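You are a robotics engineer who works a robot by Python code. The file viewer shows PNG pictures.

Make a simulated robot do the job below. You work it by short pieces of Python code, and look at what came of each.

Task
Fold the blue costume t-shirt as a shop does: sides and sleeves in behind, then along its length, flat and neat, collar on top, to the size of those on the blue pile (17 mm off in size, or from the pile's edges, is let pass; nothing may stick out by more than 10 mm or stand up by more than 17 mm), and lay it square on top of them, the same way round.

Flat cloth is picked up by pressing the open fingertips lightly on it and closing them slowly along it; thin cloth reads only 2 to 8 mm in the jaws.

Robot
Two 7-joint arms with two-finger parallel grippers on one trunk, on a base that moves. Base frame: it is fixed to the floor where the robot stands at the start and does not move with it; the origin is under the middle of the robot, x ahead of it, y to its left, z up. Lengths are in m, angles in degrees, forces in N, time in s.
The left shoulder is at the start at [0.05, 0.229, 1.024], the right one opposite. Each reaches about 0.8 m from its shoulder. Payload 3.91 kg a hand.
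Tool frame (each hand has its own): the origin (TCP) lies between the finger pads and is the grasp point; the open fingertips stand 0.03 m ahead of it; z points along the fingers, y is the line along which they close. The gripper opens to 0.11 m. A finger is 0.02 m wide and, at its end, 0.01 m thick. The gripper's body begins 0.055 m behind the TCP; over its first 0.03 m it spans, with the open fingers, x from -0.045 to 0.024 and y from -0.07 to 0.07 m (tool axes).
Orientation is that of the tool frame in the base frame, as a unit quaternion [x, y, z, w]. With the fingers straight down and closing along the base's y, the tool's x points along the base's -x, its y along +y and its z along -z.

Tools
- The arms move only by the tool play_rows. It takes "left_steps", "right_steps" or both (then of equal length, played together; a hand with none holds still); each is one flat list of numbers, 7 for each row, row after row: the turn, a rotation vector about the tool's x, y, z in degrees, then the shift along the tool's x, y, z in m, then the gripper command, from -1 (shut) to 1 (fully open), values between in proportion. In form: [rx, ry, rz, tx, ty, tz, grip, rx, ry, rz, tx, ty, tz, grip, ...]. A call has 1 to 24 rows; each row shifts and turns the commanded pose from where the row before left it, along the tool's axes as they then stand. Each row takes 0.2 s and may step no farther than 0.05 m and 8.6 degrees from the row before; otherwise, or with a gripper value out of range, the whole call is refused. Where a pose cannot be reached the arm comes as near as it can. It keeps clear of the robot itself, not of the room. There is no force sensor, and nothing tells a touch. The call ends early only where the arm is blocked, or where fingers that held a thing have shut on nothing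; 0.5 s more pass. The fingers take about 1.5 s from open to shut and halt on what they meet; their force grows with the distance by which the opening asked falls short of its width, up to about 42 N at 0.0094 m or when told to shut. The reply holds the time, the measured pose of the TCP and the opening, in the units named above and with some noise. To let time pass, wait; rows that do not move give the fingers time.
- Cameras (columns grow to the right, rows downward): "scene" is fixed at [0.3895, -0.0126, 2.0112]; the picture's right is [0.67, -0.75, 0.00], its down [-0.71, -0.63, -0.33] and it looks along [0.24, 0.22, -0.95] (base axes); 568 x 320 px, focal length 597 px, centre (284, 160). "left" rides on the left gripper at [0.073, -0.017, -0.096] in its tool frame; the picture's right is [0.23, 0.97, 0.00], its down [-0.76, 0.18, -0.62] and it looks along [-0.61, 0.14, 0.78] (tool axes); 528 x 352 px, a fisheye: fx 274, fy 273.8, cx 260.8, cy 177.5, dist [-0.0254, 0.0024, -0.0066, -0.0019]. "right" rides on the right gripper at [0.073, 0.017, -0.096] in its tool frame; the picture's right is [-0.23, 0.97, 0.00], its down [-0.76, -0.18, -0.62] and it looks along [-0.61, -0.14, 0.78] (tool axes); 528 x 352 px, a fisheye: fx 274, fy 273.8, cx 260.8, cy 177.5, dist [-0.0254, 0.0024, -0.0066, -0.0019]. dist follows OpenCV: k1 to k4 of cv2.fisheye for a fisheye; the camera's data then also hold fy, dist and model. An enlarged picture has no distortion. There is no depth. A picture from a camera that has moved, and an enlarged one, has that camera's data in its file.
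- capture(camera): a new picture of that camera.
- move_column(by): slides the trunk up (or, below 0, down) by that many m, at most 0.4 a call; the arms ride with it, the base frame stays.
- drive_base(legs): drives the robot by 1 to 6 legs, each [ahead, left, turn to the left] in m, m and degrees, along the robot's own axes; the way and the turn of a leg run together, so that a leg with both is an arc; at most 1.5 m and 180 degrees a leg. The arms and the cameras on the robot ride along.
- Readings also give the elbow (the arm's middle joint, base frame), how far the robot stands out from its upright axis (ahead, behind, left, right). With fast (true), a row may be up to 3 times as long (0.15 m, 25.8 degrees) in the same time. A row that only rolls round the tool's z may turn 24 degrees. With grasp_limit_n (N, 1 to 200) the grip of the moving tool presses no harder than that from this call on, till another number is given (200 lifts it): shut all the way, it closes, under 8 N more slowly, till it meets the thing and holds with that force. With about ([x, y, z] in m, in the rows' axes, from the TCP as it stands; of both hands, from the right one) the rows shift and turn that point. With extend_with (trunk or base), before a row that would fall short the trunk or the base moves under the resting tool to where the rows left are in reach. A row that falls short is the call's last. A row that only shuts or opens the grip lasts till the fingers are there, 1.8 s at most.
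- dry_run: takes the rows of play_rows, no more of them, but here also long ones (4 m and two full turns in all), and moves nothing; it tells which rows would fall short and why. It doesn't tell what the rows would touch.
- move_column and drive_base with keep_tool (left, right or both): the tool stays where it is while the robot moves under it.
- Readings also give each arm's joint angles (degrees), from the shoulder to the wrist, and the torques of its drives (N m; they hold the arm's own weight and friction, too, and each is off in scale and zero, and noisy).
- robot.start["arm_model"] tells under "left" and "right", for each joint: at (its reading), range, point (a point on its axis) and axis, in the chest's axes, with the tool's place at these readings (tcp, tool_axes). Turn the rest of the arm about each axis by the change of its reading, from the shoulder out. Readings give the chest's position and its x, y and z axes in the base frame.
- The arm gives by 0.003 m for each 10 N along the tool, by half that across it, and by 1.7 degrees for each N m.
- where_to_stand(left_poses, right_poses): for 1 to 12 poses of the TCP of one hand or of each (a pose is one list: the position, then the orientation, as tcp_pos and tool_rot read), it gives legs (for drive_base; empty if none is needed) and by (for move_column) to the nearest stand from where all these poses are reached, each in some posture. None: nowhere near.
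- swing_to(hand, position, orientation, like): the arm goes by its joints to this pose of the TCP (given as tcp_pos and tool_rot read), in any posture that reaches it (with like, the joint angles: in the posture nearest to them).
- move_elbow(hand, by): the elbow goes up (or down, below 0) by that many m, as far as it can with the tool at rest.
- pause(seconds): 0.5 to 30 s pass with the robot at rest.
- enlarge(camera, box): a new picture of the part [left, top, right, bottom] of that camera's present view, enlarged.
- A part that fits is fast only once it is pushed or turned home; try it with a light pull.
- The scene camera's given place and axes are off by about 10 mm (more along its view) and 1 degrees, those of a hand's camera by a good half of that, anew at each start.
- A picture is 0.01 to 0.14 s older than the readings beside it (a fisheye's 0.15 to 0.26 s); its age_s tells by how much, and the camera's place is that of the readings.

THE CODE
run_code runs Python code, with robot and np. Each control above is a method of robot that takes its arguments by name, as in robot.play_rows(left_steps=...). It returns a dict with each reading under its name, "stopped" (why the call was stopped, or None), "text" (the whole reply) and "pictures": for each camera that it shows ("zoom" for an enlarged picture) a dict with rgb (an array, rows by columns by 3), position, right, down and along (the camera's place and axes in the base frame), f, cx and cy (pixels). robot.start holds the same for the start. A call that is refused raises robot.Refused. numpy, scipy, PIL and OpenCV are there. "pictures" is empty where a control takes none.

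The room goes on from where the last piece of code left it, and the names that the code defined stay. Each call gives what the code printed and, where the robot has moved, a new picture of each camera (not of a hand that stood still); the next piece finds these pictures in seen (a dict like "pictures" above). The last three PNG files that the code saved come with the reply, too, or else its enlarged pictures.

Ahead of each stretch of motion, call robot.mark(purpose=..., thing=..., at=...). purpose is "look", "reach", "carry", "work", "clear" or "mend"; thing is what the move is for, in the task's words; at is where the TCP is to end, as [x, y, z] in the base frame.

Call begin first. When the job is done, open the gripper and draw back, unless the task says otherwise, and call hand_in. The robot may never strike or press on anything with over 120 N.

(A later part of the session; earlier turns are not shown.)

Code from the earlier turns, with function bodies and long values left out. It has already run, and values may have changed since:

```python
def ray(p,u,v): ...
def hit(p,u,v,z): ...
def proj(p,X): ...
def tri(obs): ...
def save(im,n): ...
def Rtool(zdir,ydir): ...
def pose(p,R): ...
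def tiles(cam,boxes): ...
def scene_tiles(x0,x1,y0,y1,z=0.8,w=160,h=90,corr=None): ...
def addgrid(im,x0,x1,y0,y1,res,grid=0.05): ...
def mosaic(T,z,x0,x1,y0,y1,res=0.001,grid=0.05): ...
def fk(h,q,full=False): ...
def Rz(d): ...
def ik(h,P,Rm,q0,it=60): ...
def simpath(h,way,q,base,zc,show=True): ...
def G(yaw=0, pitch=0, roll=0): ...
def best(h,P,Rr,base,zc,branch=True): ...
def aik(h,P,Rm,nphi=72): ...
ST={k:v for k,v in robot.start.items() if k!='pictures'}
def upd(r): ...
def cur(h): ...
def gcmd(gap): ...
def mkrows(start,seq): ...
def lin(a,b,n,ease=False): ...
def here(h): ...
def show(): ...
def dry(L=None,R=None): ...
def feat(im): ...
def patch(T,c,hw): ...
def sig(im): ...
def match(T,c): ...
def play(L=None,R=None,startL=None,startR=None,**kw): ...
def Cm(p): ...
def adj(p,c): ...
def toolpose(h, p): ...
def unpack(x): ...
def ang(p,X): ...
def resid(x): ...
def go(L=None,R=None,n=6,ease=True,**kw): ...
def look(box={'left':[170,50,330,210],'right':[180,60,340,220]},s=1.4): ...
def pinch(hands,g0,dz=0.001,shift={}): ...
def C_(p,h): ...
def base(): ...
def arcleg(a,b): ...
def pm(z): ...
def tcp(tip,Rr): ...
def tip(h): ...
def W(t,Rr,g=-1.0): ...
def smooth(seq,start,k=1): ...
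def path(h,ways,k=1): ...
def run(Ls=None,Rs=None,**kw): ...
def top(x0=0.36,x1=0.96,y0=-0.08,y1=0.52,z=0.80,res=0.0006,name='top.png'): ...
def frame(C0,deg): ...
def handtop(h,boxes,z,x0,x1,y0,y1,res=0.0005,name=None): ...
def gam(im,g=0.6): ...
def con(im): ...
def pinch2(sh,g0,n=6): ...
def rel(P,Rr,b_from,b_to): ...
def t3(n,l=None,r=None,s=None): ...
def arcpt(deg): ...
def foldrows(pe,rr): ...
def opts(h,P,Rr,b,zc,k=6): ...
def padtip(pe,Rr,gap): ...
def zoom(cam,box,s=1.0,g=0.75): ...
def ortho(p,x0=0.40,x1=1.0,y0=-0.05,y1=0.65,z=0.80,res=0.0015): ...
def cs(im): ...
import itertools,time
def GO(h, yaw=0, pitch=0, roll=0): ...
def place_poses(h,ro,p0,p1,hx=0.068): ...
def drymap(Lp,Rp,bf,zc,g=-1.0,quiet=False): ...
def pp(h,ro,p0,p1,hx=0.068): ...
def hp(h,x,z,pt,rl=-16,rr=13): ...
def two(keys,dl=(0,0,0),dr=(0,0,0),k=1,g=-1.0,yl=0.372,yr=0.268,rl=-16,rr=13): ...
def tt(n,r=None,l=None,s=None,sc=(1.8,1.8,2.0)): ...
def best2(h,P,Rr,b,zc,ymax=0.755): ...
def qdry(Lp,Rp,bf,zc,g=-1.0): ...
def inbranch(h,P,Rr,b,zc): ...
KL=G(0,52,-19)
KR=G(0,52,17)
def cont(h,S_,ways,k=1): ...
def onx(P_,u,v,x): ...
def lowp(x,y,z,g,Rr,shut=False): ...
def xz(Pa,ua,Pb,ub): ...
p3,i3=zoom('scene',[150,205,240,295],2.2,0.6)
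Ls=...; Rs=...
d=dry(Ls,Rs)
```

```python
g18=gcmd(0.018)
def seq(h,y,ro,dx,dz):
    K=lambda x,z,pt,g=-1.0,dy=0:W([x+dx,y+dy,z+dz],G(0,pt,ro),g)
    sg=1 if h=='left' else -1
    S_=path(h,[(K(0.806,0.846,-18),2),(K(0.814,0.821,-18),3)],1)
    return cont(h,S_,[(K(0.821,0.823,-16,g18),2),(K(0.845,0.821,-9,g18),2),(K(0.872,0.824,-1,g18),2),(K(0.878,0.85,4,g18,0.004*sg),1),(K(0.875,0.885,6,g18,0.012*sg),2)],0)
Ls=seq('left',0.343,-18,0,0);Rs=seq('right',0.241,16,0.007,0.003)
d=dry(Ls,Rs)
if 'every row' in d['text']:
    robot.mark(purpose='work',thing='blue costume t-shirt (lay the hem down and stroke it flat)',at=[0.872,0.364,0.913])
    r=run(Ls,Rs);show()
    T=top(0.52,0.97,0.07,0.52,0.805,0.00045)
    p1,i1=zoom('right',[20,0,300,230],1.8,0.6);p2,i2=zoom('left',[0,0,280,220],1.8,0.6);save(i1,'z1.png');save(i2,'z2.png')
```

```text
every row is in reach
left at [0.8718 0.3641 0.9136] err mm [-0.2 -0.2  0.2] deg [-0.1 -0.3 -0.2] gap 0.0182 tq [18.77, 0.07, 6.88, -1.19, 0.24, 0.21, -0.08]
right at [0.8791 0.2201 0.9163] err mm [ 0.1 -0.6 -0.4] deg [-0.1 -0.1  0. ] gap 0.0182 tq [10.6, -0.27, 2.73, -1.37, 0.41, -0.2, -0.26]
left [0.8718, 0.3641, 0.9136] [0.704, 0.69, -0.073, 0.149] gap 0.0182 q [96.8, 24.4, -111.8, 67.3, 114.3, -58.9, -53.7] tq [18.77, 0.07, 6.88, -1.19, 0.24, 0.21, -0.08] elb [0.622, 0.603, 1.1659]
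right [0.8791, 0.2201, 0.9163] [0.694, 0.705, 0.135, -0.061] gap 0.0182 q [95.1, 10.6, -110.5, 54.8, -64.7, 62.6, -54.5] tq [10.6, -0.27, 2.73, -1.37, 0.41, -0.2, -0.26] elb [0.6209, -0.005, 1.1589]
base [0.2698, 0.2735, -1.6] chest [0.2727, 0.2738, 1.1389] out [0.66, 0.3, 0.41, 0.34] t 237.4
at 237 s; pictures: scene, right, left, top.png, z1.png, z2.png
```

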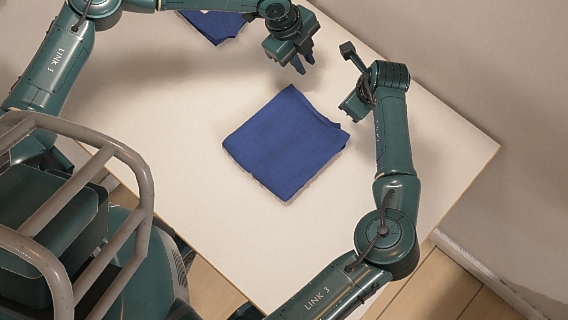

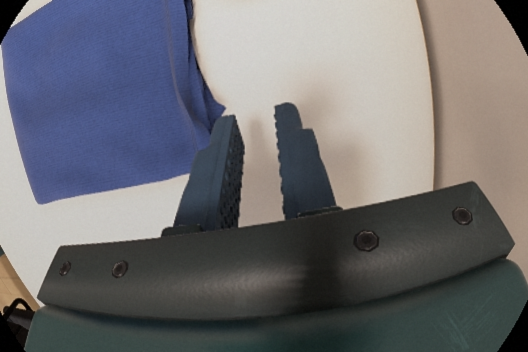

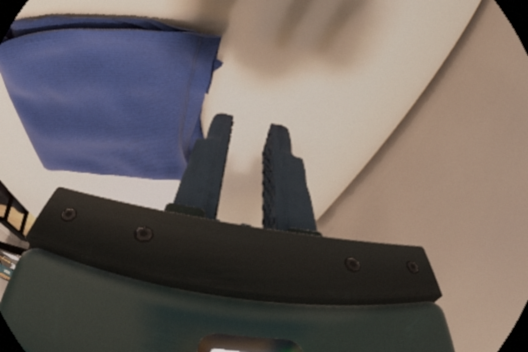

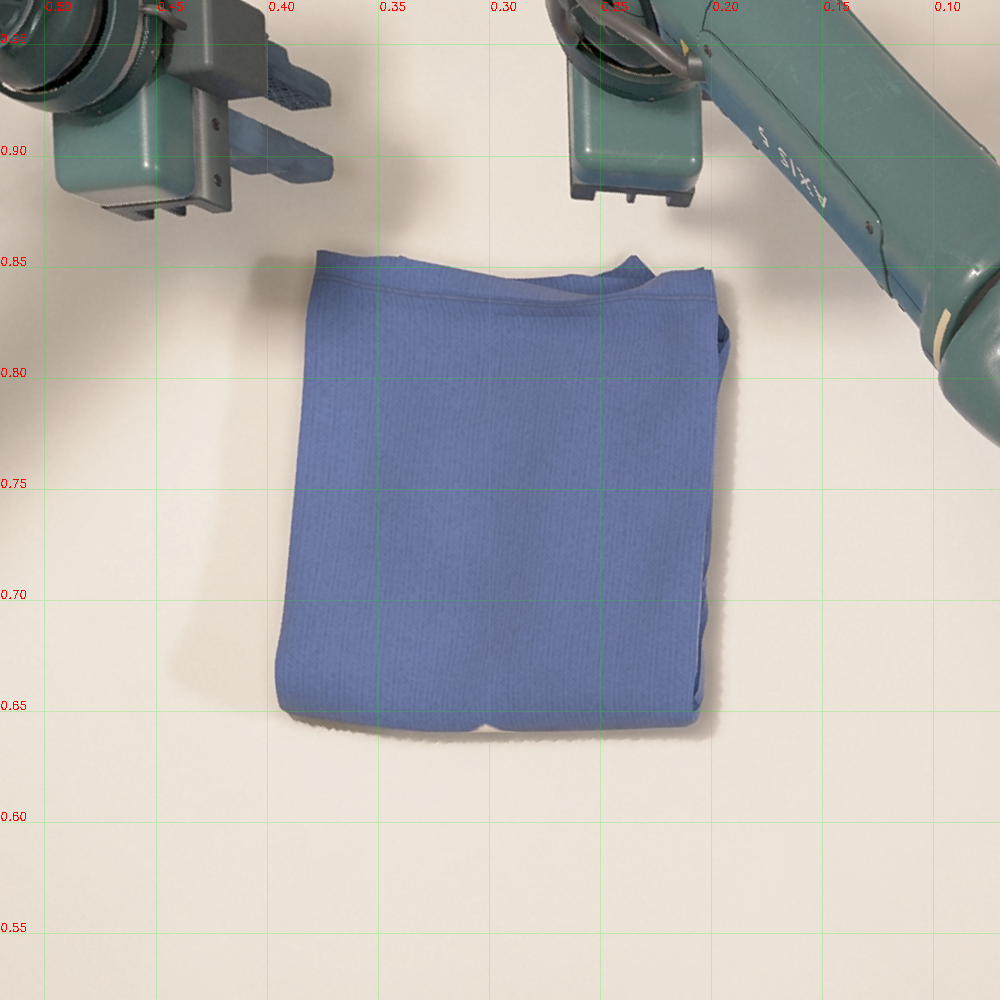

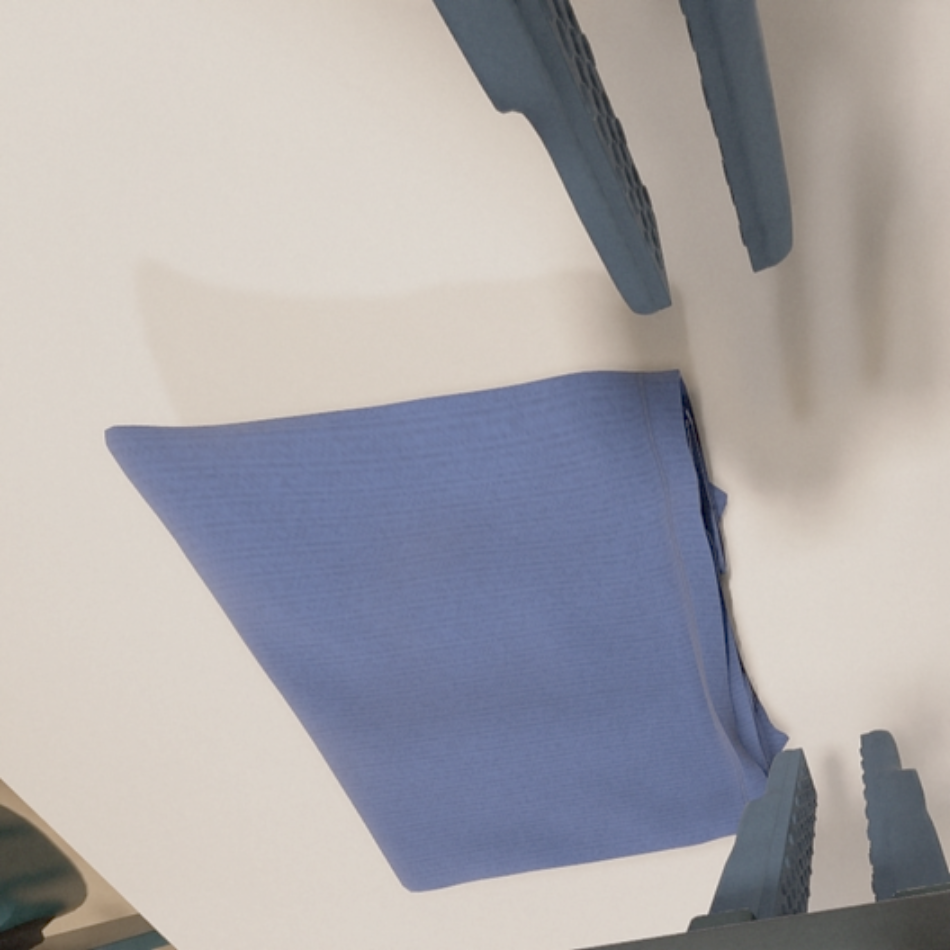

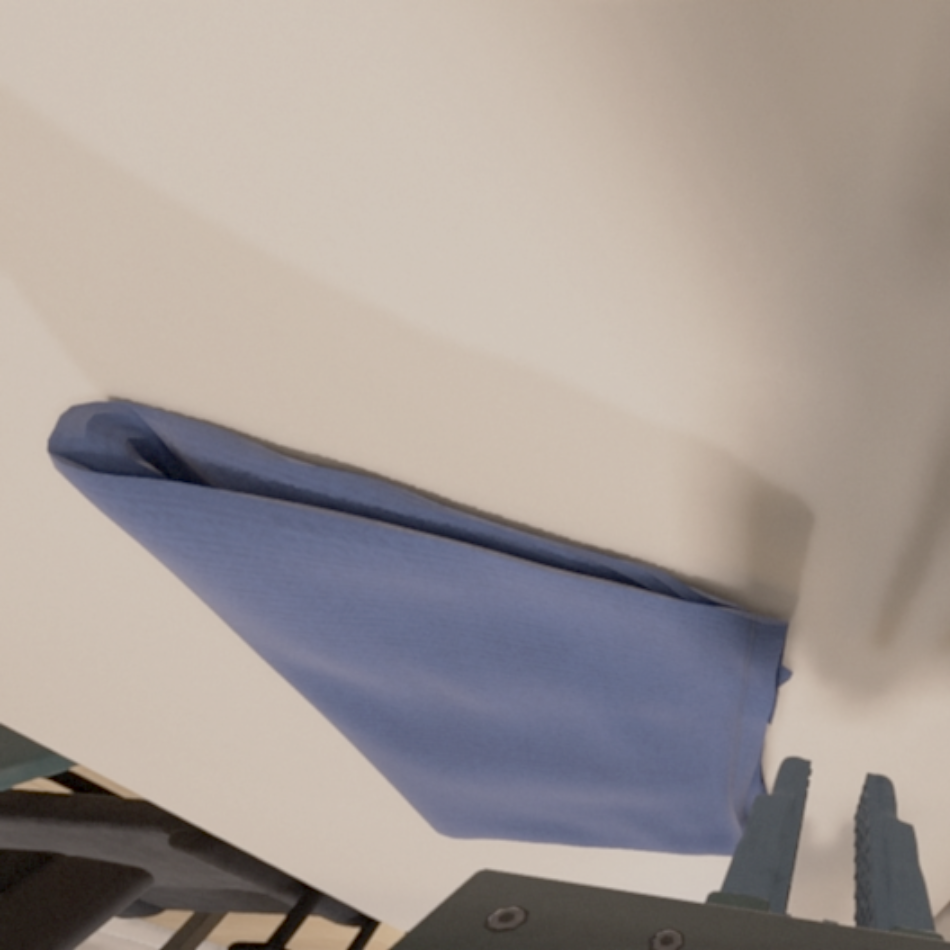

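```python
p1,i1=zoom('right',[165,0,255,150],1.8,0.6);p2,i2=zoom('left',[160,15,250,175],1.8,0.6);p3,i3=zoom('scene',[275,75,365,155],2.2,0.6)
save(i1,'z1.png');save(i2,'z2.png');save(i3,'z3.png')
PR,PL,PS=C_(p1,'right'),C_(p2,'left'),C_(p3,'scene')
```

```text
at 237 s; pictures: z1.png, z2.png, z3.png
```

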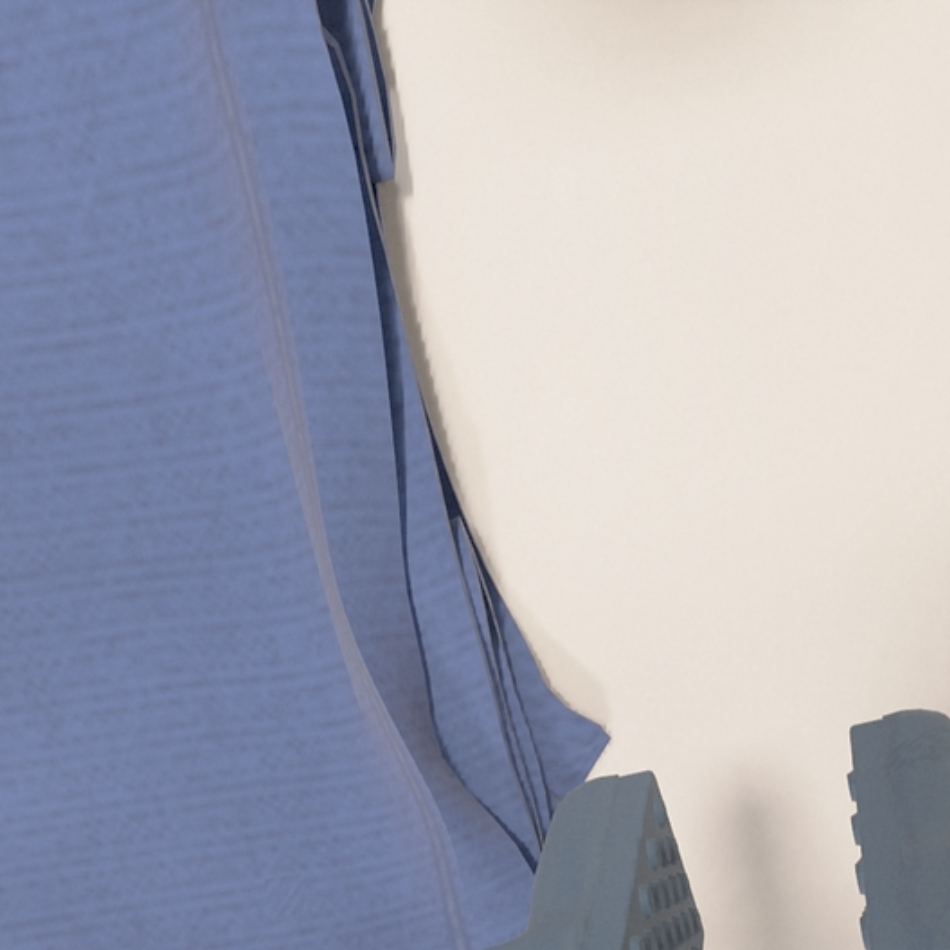

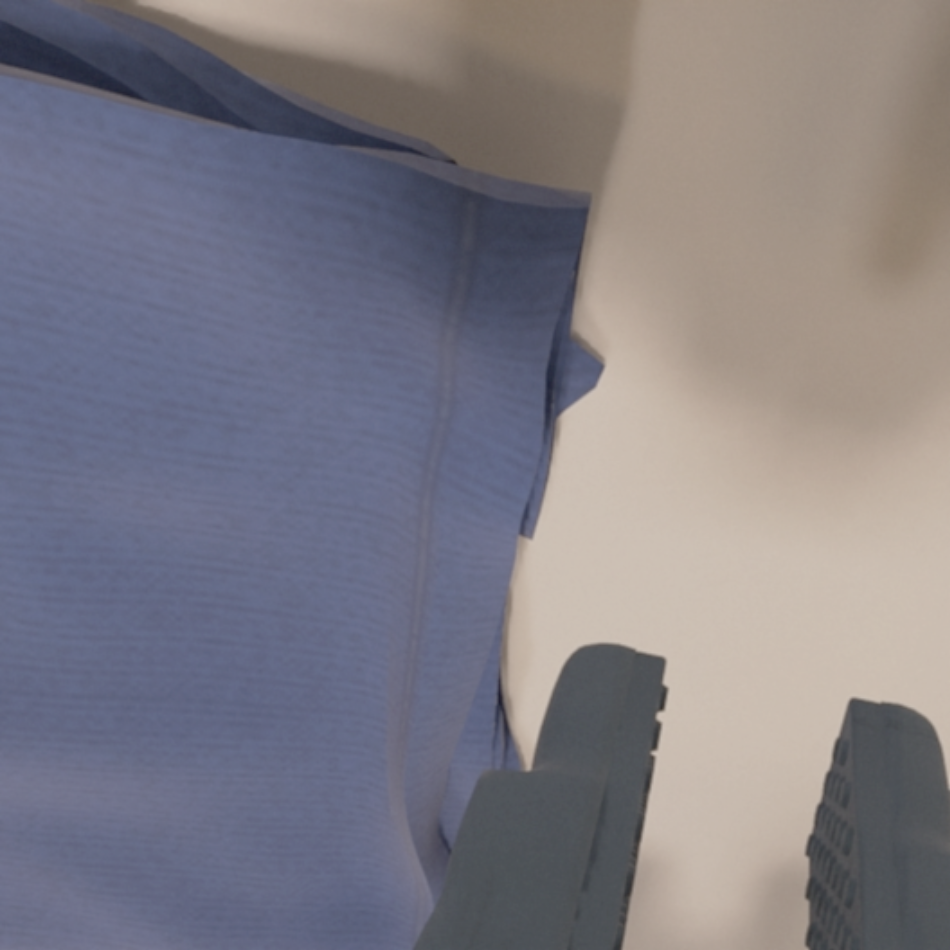

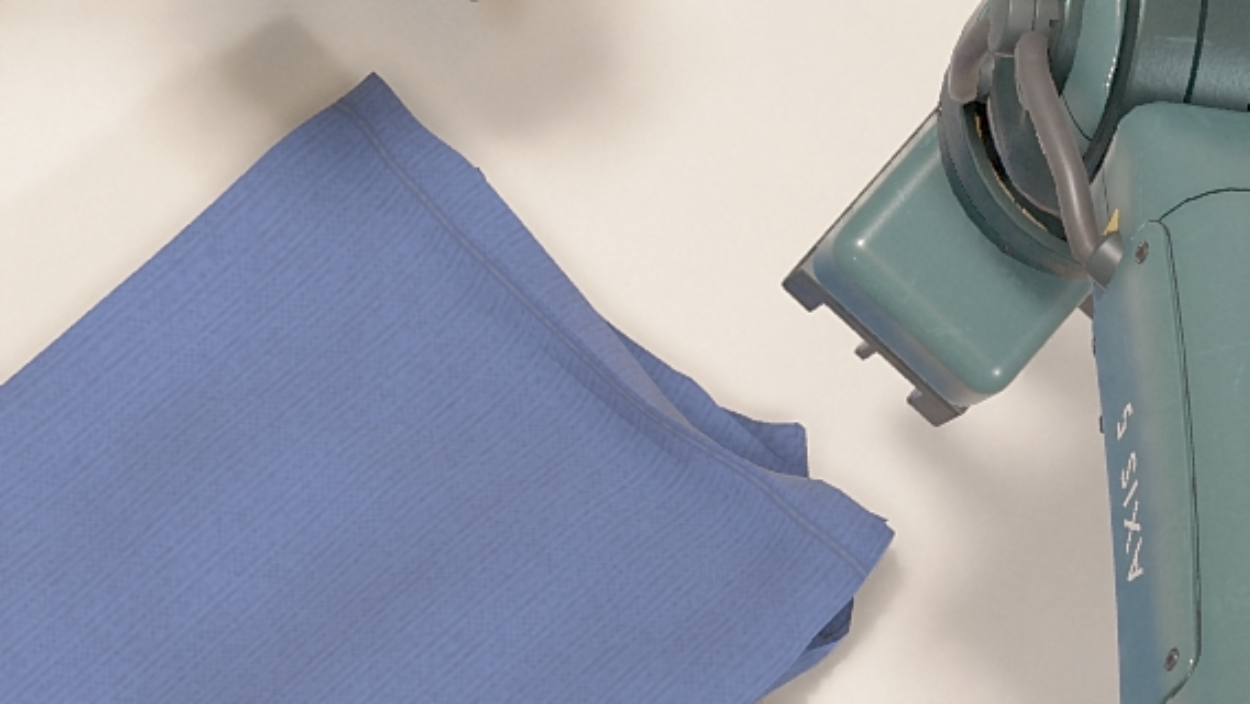

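```python
sc=(1.8,1.8,2.2)
tt('far hem corner',None,(590,197),(374,73),sc);tt('far collar tip',None,(604,368),(479,168),sc);tt('near collar tip',(610,740),None,(803,425),sc)
tt('flap1 inner corner',(393,178),(530,537),None,sc)
pa=C_(robot.capture(camera='right')['pictures']['right'],'right');pb=C_(robot.capture(camera='left')['pictures']['left'],'left')
a,ia=zoom('right',[0,0,200,215],1.8,0.6);b_,ib=zoom('left',[0,0,110,90],1.8,0.6);c_,ic=zoom('scene',[215,125,305,210],2.2,0.6)
save(ia,'z1.png');save(ib,'z2.png');save(ic,'z3.png')
```

```text
far hem corner [0.8532 0.3743 0.8146] [array([2.5, 2.2]), array([-1.2,  0.5])]
far collar tip [0.8569 0.3417 0.7998] [array([1. , 0.8]), array([-0.6,  0.2])]
near collar tip [0.8576 0.2337 0.8027] [array([-5.4, -5.4]), array([3.8, 0.5])]
flap1 inner corner [0.8483 0.3112 0.8033] [array([-4.3,  1.6]), array([3.7, 0. ])]
at 237 s; pictures: z1.png, z2.png, z3.png
```

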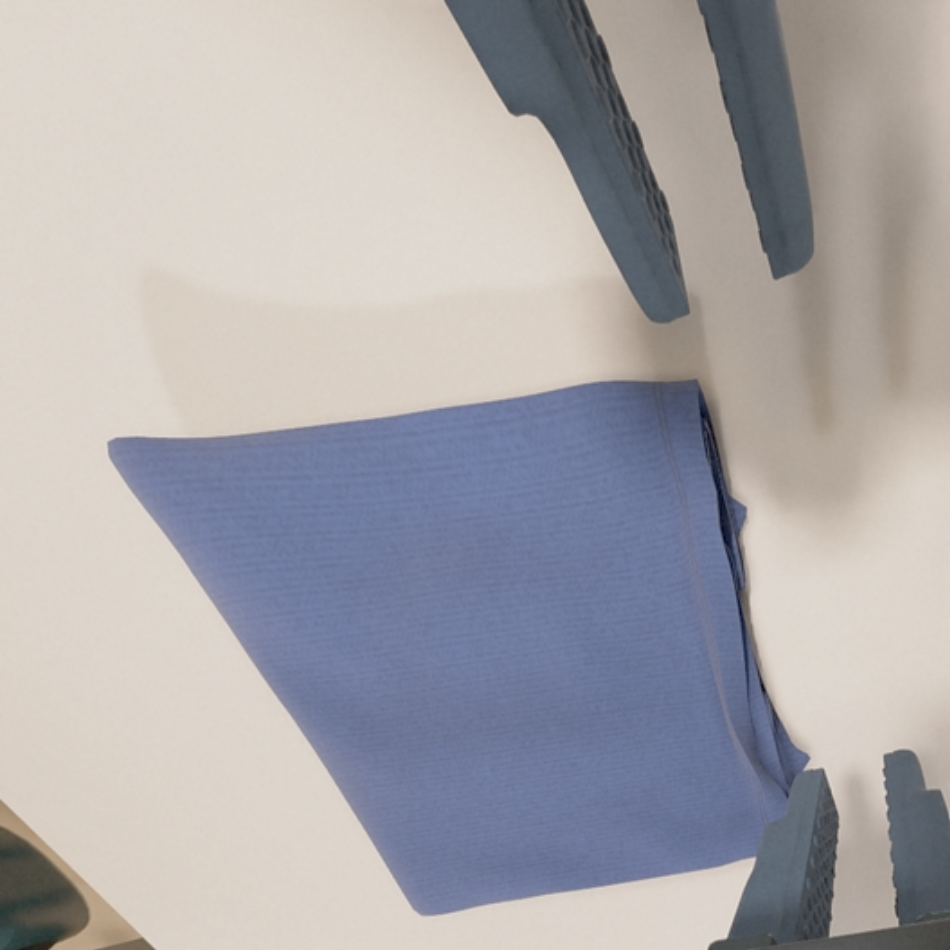

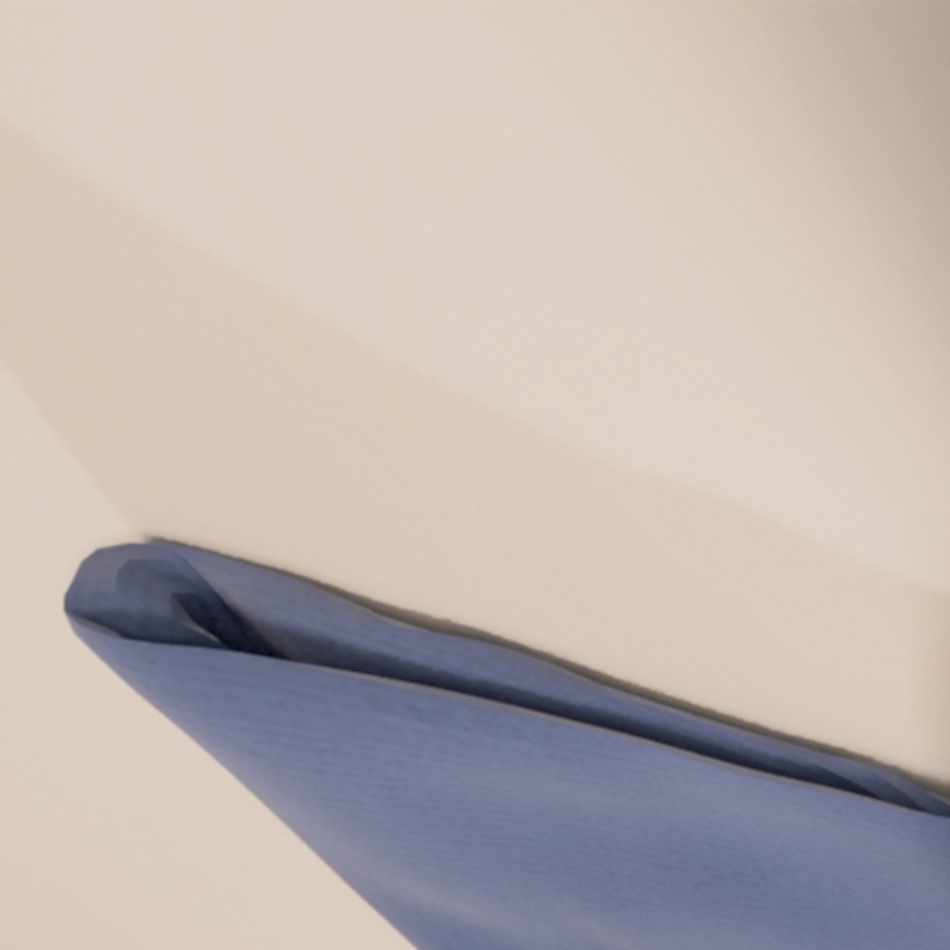

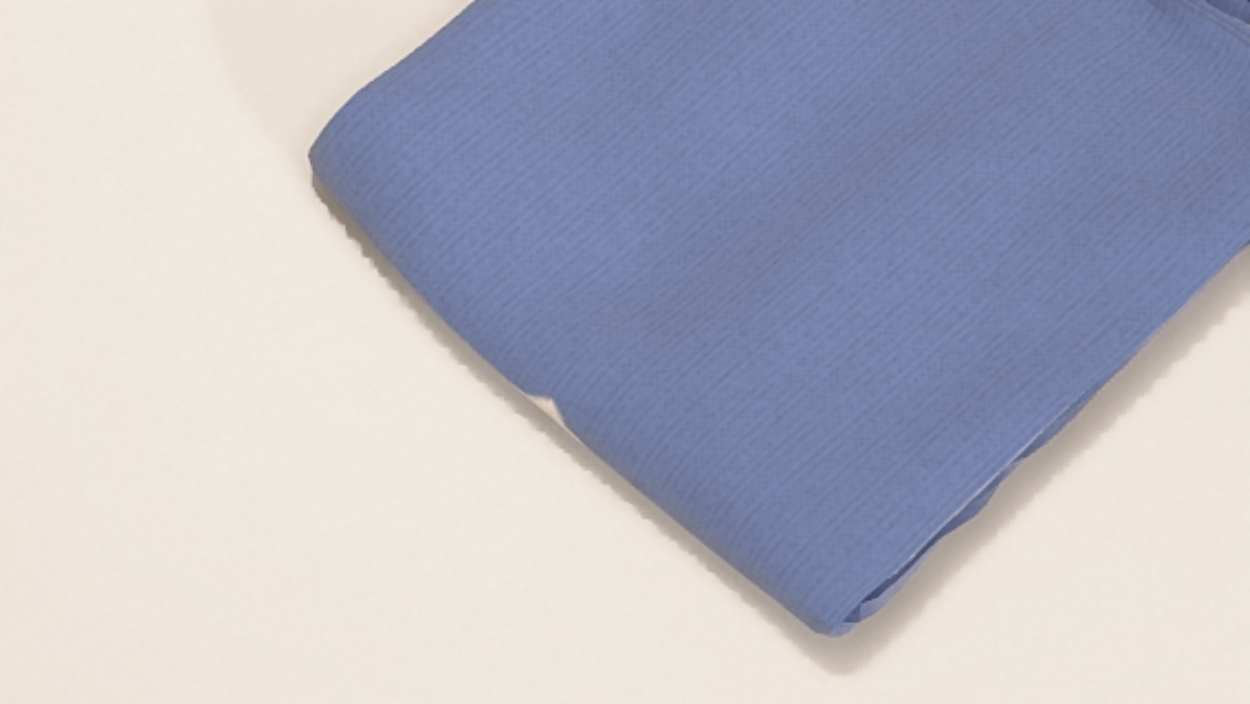

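```python
PR,PL,PS=C_(a,'right'),C_(b_,'left'),C_(c_,'scene')
tt('far fold corner',(110,448),(66,605),(310,155),sc)
tt('near fold corner',(422,912),None,(840,632),sc)
def ony(P_,u,v,y):
    d=ray(P_,u,v);return (P_['position']+d*(y-P_['position'][1])/d[1]).round(4)
for uv,y in (((150,540),0.392),((68,610),0.388),((130,640),0.39),((200,648),0.389),((300,660),0.387),((500,700),0.384),((750,768),0.38)):
    print(uv,ony(PL,uv[0]/1.8,uv[1]/1.8,y))
print(hit(PL,150/1.8,540/1.8,0.7975),hit(PL,500/1.8,640/1.8,0.7975))
```

```text
far fold corner [0.6489 0.3885 0.8242] [array([5.2, 5.5]), array([-8.6, -4.3]), array([-0.1, -3. ])]
near fold corner [0.6432 0.203  0.8256] [array([-0.5, -0.3]), array([0.8, 0.4])]
(150, 540) [0.6483 0.392  0.7978]
(68, 610) [0.653  0.388  0.8269]
(130, 640) [0.672  0.39   0.8374]
(200, 648) [0.6783 0.389  0.8331]
(300, 660) [0.6876 0.387  0.8257]
(500, 700) [0.7179 0.384  0.8191]
(750, 768) [0.7696 0.38   0.8193]
[0.64788356 0.39186979 0.7975    ] [0.70928347 0.38764529 0.7975    ]
at 237 s; pictures: none, as the robot has not moved
```

```python
QL=G(0,0,-9);QR=G(0,0,6)
Ls=path('left',[(W([0.875,0.364,0.835],QL),3),(W([0.871,0.364,0.8065],QL),2),(W([0.838,0.364,0.8065],QL),4)],0)
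Rs=path('right',[(W([0.874,0.214,0.838],QR),3),(W([0.868,0.214,0.8095],QR),2),(W([0.833,0.214,0.8095],QR),4)],0)
d=dry(Ls,Rs)
if 'every row' in d['text']:
    robot.mark(purpose='work',thing='blue costume t-shirt (square the hem with the shoulders)',at=[0.838,0.369,0.836])
    r=run(Ls,Rs)
    T=top(0.52,0.97,0.07,0.52,0.805,0.00045)
    look({'left':[20,0,330,230],'right':[40,0,340,220]},1.4)
```

```text
every row is in reach
left at [0.8386 0.3682 0.8362] err mm [ 0.6 -0.5  0.1] deg [-0.  -0.1  0. ] gap 0.0 tq [18.9, 0.33, 6.42, -1.05, 0.24, -0.02, -0.08]
right at [0.8328 0.2106 0.8389] err mm [-0.2 -0.3 -0.4] deg [-0.1 -0.1 -0.1] gap 0.0 tq [10.21, -0.28, 2.85, -1.17, 0.29, -0.09, -0.15]
at 240 s; pictures: scene, right, left, top.png, look.png
```

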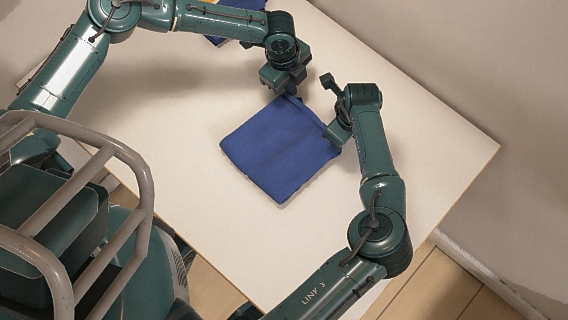

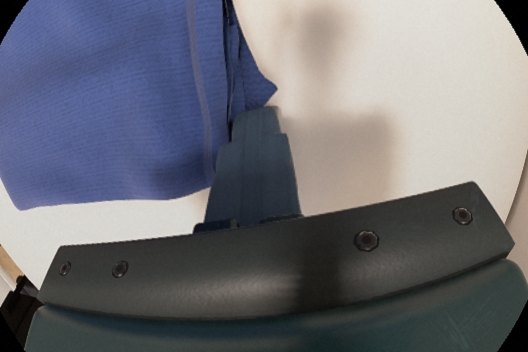

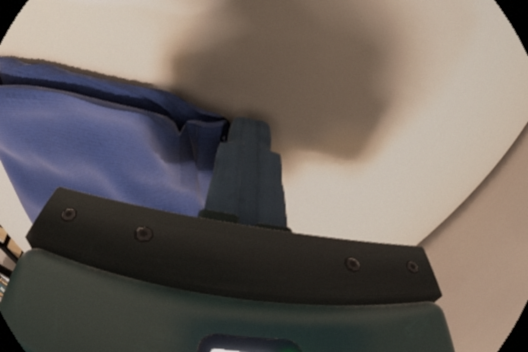

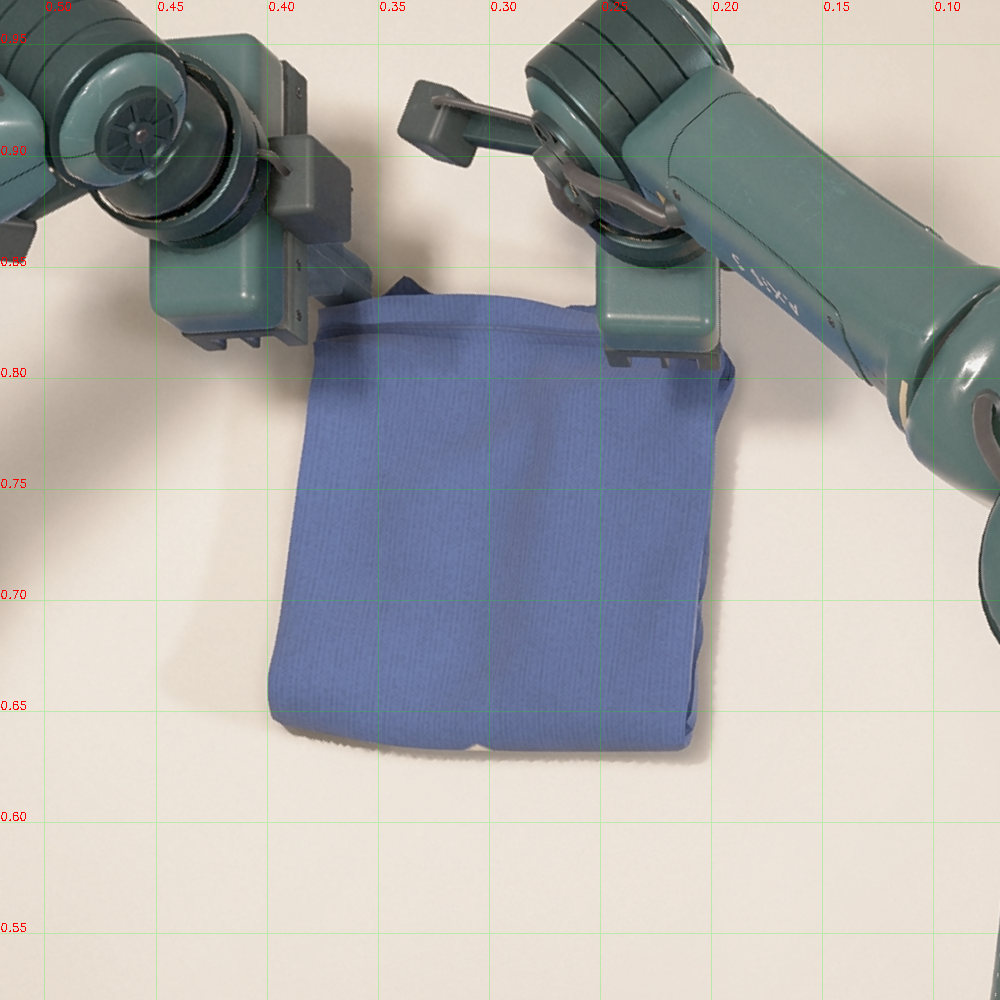

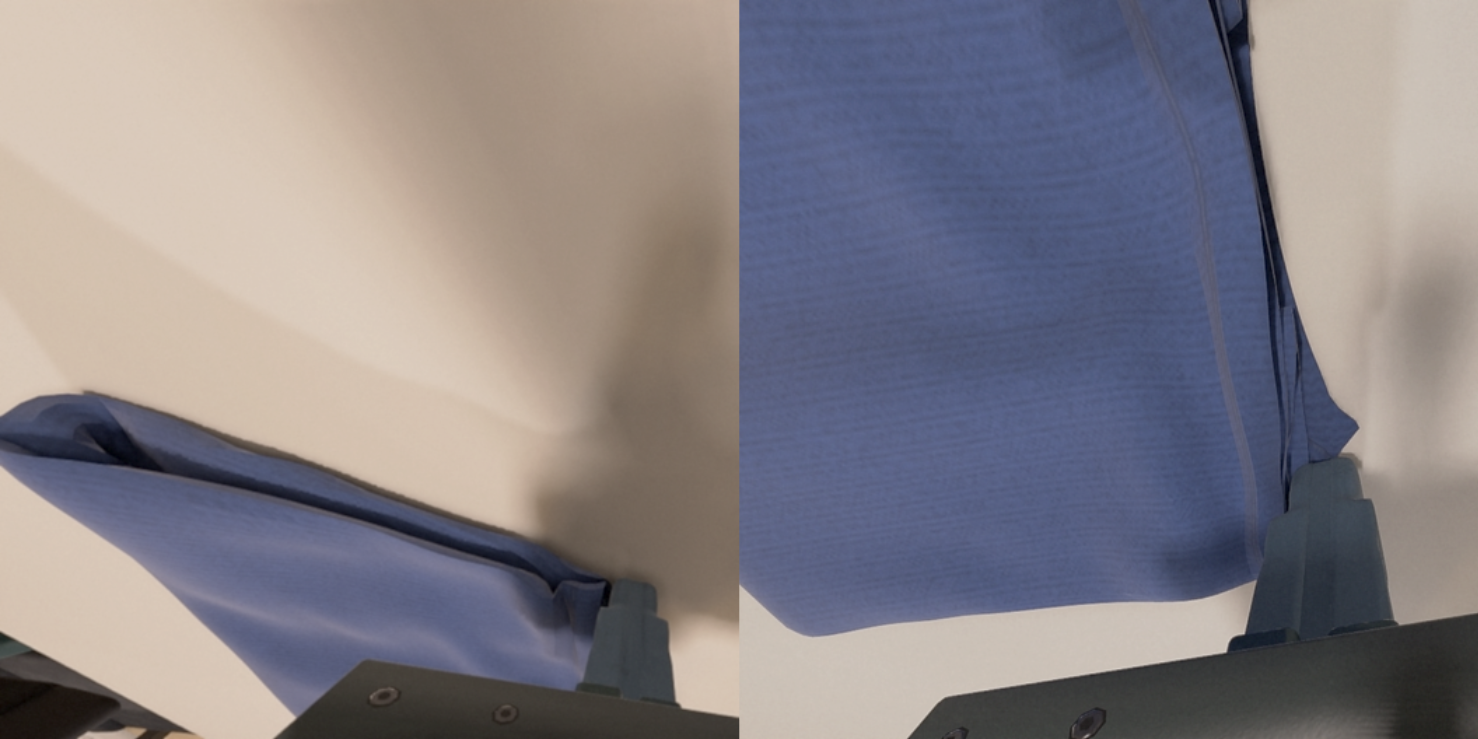

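```python
def inb(h,P,Rr,b,zc,ymax=9):
    B=Rz(b[2]);o=np.array([b[0],b[1],zc]);r=aik(h,B.inv().apply(np.array(P)-o),(B.inv()*Rr).as_matrix())
    if r is None: return -99,None,None
    q,el,mg,Wr=r;el=B.apply(el)+o
    ok=((q[:,5]<-12)&(q[:,4]>-30) if h=='left' else (q[:,5]>12)&(q[:,4]<0))&(q[:,0]>45)&(q[:,2]<-70)&(q[:,3]>25)&(el[:,1]<ymax)
    sc=np.where(ok,mg,-50);i=np.argmax(sc);return round(sc[i]),q[i].round().astype(int),el[i].round(2)
out=[]
for bx,by,bh,zc,xc in itertools.product((0.2,0.27,0.34),(-0.1,-0.2,-0.3),(-20,-35,-50,-65),(1.14,1.24),(0.56,0.62)):
    if np.hypot(max(0.449-bx,0),max(-0.057-by,0))<0.2: continue
    for pt,(rl,rr) in itertools.product((-52,-62),((-20,0),(-12,8))):
        s=[]
        for h,dx,ro in (('left',0.068,rl),('right',-0.068,rr)):
            Rr=G(-90,pt,ro);s.append(inb(h,tcp([xc+dx,-0.075,0.795],Rr),Rr,(bx,by,bh),zc))
        out.append((min(s[0][0],s[1][0]),bx,by,bh,zc,xc,pt,rl,s))
out.sort(key=lambda a:-a[0])
for pt,rl in itertools.product((-52,-62),(-20,-12)):
    for o in [o for o in out if o[6]==pt and o[7]==rl][:4]: print(o[0],o[1:8],o[8][0][1],o[8][0][2],o[8][1][1],o[8][1][2])
```

```text
19 (0.27, -0.2, -35, 1.24, 0.56, -52, -20) [  68   38 -123   91   95  -94  -78] [ 0.73 -0.03  1.13] [  48   -4 -112   87  -99   28   47] [ 0.38 -0.51  1.03]
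18 (0.27, -0.2, -20, 1.24, 0.56, -52, -20) [  73   16 -129   77  101  -96  -87] [ 0.69 -0.03  1.14] [  48    7 -111   95 -122   23   72] [ 0.44 -0.53  1.03]
17 (0.2, -0.1, -35, 1.24, 0.56, -52, -20) [  71   19 -126   61  107  -98  -94] [ 0.65 -0.03  1.13] [ 47   5 -98  79 -80  42  19] [ 0.29 -0.45  1.03]
16 (0.2, -0.1, -50, 1.14, 0.56, -52, -20) [  89   49 -131   95  112  -97  -80] [ 0.72 -0.01  1.12] [ 51  -7 -91  83 -85  59  27] [ 0.25 -0.43  0.95]
19 (0.27, -0.2, -35, 1.24, 0.56, -52, -12) [  67   37 -122   96   88  -96  -73] [ 0.73 -0.03  1.13] [  46   -2 -114   92 -126   23   71] [ 0.37 -0.52  1.02]
18 (0.27, -0.2, -20, 1.24, 0.62, -52, -12) [  73   15 -129   71   93  -97  -94] [ 0.69 -0.04  1.14] [  46    6 -105   90 -128   23   75] [ 0.44 -0.52  1.02]
17 (0.2, -0.1, -35, 1.24, 0.56, -52, -12) [  72   19 -125   67  100  -98  -89] [ 0.65 -0.03  1.14] [ 46   8 -99  86 -91  33  29] [ 0.28 -0.46  1.02]
17 (0.2, -0.1, -35, 1.24, 0.62, -52, -12) [  73   16 -130   52  103  -97 -102] [ 0.65 -0.05  1.14] [ 48   0 -96  71 -80  37  17] [ 0.31 -0.43  1.03]
16 (0.27, -0.2, -35, 1.24, 0.56, -62, -20) [  69   29 -131   82  104  -96  -78] [ 0.73 -0.07  1.13] [  45   -2 -113   82  -69   22   14] [ 0.37 -0.52  1.02]
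15 (0.27, -0.2, -35, 1.24, 0.62, -62, -20) [  70   28 -131   71  103  -99  -89] [ 0.73 -0.08  1.13] [  47   -8 -109   69  -56   30    2] [ 0.39 -0.49  1.03]
15 (0.27, -0.2, -50, 1.14, 0.56, -62, -20) [  80   59 -130  112  104  -99  -66] [ 0.78 -0.05  1.1 ] [  46   -8 -103   92  -85   41   32] [ 0.32 -0.51  0.93]
14 (0.2, -0.2, -35, 1.24, 0.56, -62, -20) [  70   28 -131   69  103 -100  -91] [ 0.66 -0.08  1.13] [  47   -9 -109   66  -54   31    1] [ 0.33 -0.48  1.03]
16 (0.2, -0.1, -50, 1.24, 0.56, -62, -12) [  69   33 -127   73  103  -99  -82] [ 0.69 -0.08  1.13] [  46   -6 -105   67  -57   40   -7] [ 0.23 -0.42  1.02]
16 (0.27, -0.2, -35, 1.24, 0.62, -62, -12) [  70   28 -130   77   96  -99  -85] [ 0.73 -0.08  1.13] [  46   -5 -111   76  -65   18   11] [ 0.38 -0.5   1.02]
15 (0.2, -0.2, -35, 1.24, 0.56, -62, -12) [  70   28 -130   75   96 -100  -86] [ 0.66 -0.08  1.13] [  46   -6 -111   73  -62   19    8] [ 0.32 -0.5   1.02]
13 (0.27, -0.2, -35, 1.14, 0.56, -62, -12) [  85   34 -133  105  105 -102  -68] [ 0.75 -0.06  1.1 ] [  46    5 -103  106 -119   28   66] [ 0.35 -0.55  0.92]
at 240 s; pictures: none, as the robot has not moved
```

```python
def pair(c,yaw,pt,rl,rr,hx=0.068):
    o=[]
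    for s,ro in ((1,rl),(-1,rr)):
        Rr=G(yaw,pt,ro);o.append((tcp(np.array(c,float)+Rz(yaw).apply([0,s*hx,0]),Rr),Rr))
    return o
def chain(keys,bf,zc,g=-1.0):
    P_=[pair(*k) for k in keys];return qdry([p[0] for p in P_],[p[1] for p in P_],bf,zc,g)
for bf,zc,xc in (((0.27,-0.2,-35),1.24,0.58),((0.24,-0.15,-35),1.24,0.58),((0.27,-0.2,-30),1.24,0.58)):
  for pt in (-55,-62):
    n0=np.array(bf[:2])+Rz(bf[2]).apply([0.45,0.02,0])[:2]
    keys=[((*n0,1.0),bf[2],0,-20,0),((xc+0.02,-0.2,0.93),-70,-25,-20,0),((xc,-0.13,0.82),-90,pt,-20,0),((xc,-0.08,0.79),-90,pt,-20,0),((xc,-0.06,0.81),-90,pt,-20,0),((xc,-0.02,0.89),-90,-35,-20,0),((xc,0.03,1.0),-90,-10,-20,0),((xc+0.03,-0.05,1.05),-70,0,-20,0),((xc+0.08,-0.25,1.05),-20,10,-22,0)]
    print(bf,zc,pt,chain(keys,bf,zc,gcmd(0.066))[:400])
b=base();zc=ST['chest position'][2]
for end in ((0.66,0.12),(0.62,0.2),(0.585,0.035)):
    keys=[((0.72,0.295,0.85),-3,0,-8,8,0.078),((0.72,0.295,0.81),-3,0,-8,8,0.078),((0.69,0.24,0.81),-45,0,-8,8,0.078),((*end,0.81),-90,0,-8,8,0.078)]
    print(end,chain(keys,b,zc,1.0)[:400])
```

```text
(0.27, -0.2, -35) 1.24 -55 right hand would fall short: row 3, 4, 5, 6, 7, 8, 9 (row 3: the arm would meet the robot's body; short by 0.015 m and 4.0 degrees; another posture of the arm reaches the last pose; with extend_with the robot looks for a place from which the rows are in reach)
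(0.27, -0.2, -35) 1.24 -62 right hand would fall short: row 3, 4, 5, 6, 7, 8, 9 (row 3: the arm would meet the robot's body; short by 0.015 m and 4.0 degrees; another posture of the arm reaches the last pose; with extend_with the robot looks for a place from which the rows are in reach)
(0.24, -0.15, -35) 1.24 -55 right hand would fall short: row 7, 8, 9 (row 7: joint 2 at its end (1 is at the shoulder); short by 0.089 m and 17.0 degrees; another posture of the arm reaches the last pose; with extend_with the robot looks for a place from which the rows are in reach)
(0.24, -0.15, -35) 1.24 -62 right hand would fall short: row 7, 8, 9 (row 7: joint 2 at its end (1 is at the shoulder); short by 0.089 m and 17.0 degrees; another posture of the arm reaches the last pose; with extend_with the robot looks for a place from which the rows are in reach)
(0.27, -0.2, -30) 1.24 -55 right hand would fall short: row 4, 5, 6, 7, 8, 9 (row 4: the arm would meet the robot's body; short by 0.058 m and 0.0 degrees; another posture of the arm reaches the last pose; with extend_with the robot looks for a place from which the rows are in reach)
(0.27, -0.2, -30) 1.24 -62 right hand would fall short: row 4, 5, 6, 7, 8, 9 (row 4: the arm would meet the robot's body; short by 0.057 m and 0.0 degrees; another posture of the arm reaches the last pose; with extend_with the robot looks for a place from which the rows are in reach)
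(0.66, 0.12) every row is in reach
(0.62, 0.2) every row is in reach
(0.585, 0.035) left hand would fall short: row 4 (row 4: joint 2 at its end (1 is at the shoulder); short by 0.039 m and 6.0 degrees; no clear posture reaches the last pose from here; it does with the base 0.0 m ahead and -0.1 to the left; it does with the tool turned by [-11.0, -11.0, 1.0] degrees about the base axes; with extend_with the robot looks for a place from which the rows are in reach)
right hand woul
at 240 s; pictures: scene
```

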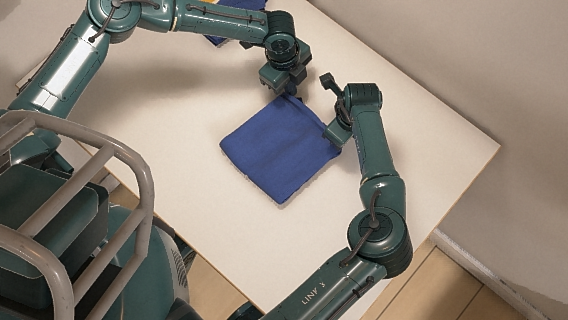

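```python
for bf,zc,xc in (((0.24,-0.15,-35),1.24,0.60),((0.24,-0.10,-35),1.24,0.60),((0.24,-0.08,-25),1.24,0.60),((0.24,-0.10,-30),1.2,0.62),((0.22,-0.05,-30),1.24,0.60),((0.24,-0.10,-30),1.14,0.60)):
  for pt in (-55,-63):
    n0=np.array(bf[:2])+Rz(bf[2]).apply([0.45,0.02,0])[:2]
    keys=[((*n0,1.0),bf[2],0,-20,0),((xc+0.02,-0.2,0.93),-70,-25,-20,0),((xc,-0.135,0.82),-90,pt,-20,0),((xc,-0.08,0.79),-90,pt,-20,0),((xc,-0.06,0.81),-90,pt,-20,0),((xc,-0.04,0.89),-90,-38,-20,0),((xc,-0.01,1.0),-90,-18,-20,0),((xc+0.03,-0.07,1.05),-65,-5,-20,0),((xc+0.08,-0.22,1.05),-20,10,-22,0)]
    print(bf,zc,xc,pt,chain(keys,bf,zc,gcmd(0.066))[:170])
```

```text
(0.24, -0.15, -35) 1.24 0.6 -55 right hand would fall short: row 7, 8 (row 7: joint 2 at its end (1 is at the shoulder); short by 0.041 m and 7.0 degrees; another posture of the arm reaches the last pos
(0.24, -0.15, -35) 1.24 0.6 -63 right hand would fall short: row 7, 8 (row 7: joint 2 at its end (1 is at the shoulder); short by 0.039 m and 6.0 degrees; another posture of the arm reaches the last pos
(0.24, -0.1, -35) 1.24 0.6 -55 every row is in reach
(0.24, -0.1, -35) 1.24 0.6 -63 every row is in reach
(0.24, -0.08, -25) 1.24 0.6 -55 left hand would fall short: row 3, 4 (row 3: joint 6 at its end (1 is at the shoulder); short by 0.016 m and 5.0 degrees; another posture of the arm reaches the last pose
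(0.24, -0.08, -25) 1.24 0.6 -63 left hand would fall short: row 3, 4 (row 3: joint 6 at its end (1 is at the shoulder); short by 0.038 m and 13.0 degrees; another posture of the arm reaches the last pos
(0.24, -0.1, -30) 1.2 0.62 -55 every row is in reach
(0.24, -0.1, -30) 1.2 0.62 -63 left hand would fall short: row 3 (row 3: joint 3, 6 at its end (1 is at the shoulder); short by 0.003 m and 1.0 degrees; another posture of the arm reaches the last pose
(0.22, -0.05, -30) 1.24 0.6 -55 left hand would fall short: row 3, 4 (row 3: joint 4, 6 at its end (1 is at the shoulder); short by 0.035 m and 10.0 degrees; another posture of the arm reaches the last 
(0.22, -0.05, -30) 1.24 0.6 -63 left hand would fall short: row 3, 4, 5 (row 3: joint 6 at its end (1 is at the shoulder); short by 0.054 m and 18.0 degrees; another posture of the arm reaches the last 
(0.24, -0.1, -30) 1.14 0.6 -55 every row is in reach
(0.24, -0.1, -30) 1.14 0.6 -63 every row is in reach
at 240 s; pictures: scene
```

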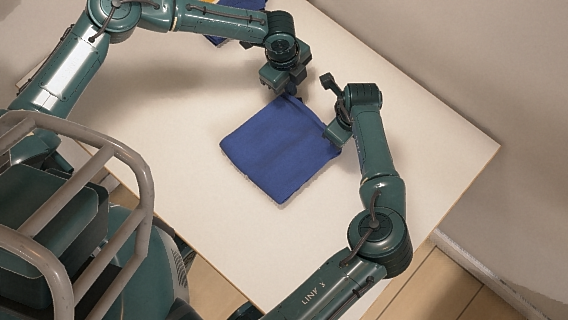

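```python
FLr=G(-5,-2,-8);FRr=G(-3,-2,8)
Ls=path('left',[(W([0.842,0.364,0.822],QL),1),(W([0.83,0.365,0.855],QL,-0.7),2),(W([0.735,0.372,0.858],FLr,0.8),6),(W([0.724,0.372,0.842],FLr,1.0),2),(W([0.723,0.372,0.822],FLr,1.0),2)],1)
Rs=path('right',[(W([0.837,0.214,0.825],QR),1),(W([0.825,0.214,0.857],QR,-0.7),2),(W([0.729,0.217,0.858],FRr,0.8),6),(W([0.718,0.217,0.843],FRr,1.0),2),(W([0.717,0.217,0.823],FRr,1.0),2)],1)
Ls=cont('left',Ls,[(W([0.707,0.373,0.817],FLr,1.0),4)],0);Rs=cont('right',Rs,[(W([0.701,0.218,0.819],FRr,1.0),4)],0)
d=dry(Ls,Rs)
if 'every row' in d['text']:
    robot.mark(purpose='work',thing='blue costume t-shirt (stroke and crease the fold)',at=[0.707,0.377,0.84])
    r=run(Ls,Rs)
    T=top(0.52,0.97,0.07,0.52,0.805,0.00045)
    look({'left':[90,0,450,230],'right':[90,0,450,230]},1.4)
```

```text
every row is in reach
left at [0.7083 0.3771 0.847 ] err mm [-0.1  0.   0.3] deg [-0.1 -0.2  0.1] gap 0.1098 tq [15.17, 0.4, 6.73, -0.59, 0.21, 0.02, -0.08]
right at [0.701  0.2132 0.8487] err mm [-0.8 -0.6  0. ] deg [-0.1 -0.2  0.2] gap 0.1094 tq [8.61, 0.75, 3.75, -0.87, 0.27, -0.13, -0.16]
at 243 s; pictures: scene, right, left, top.png, look.png
```

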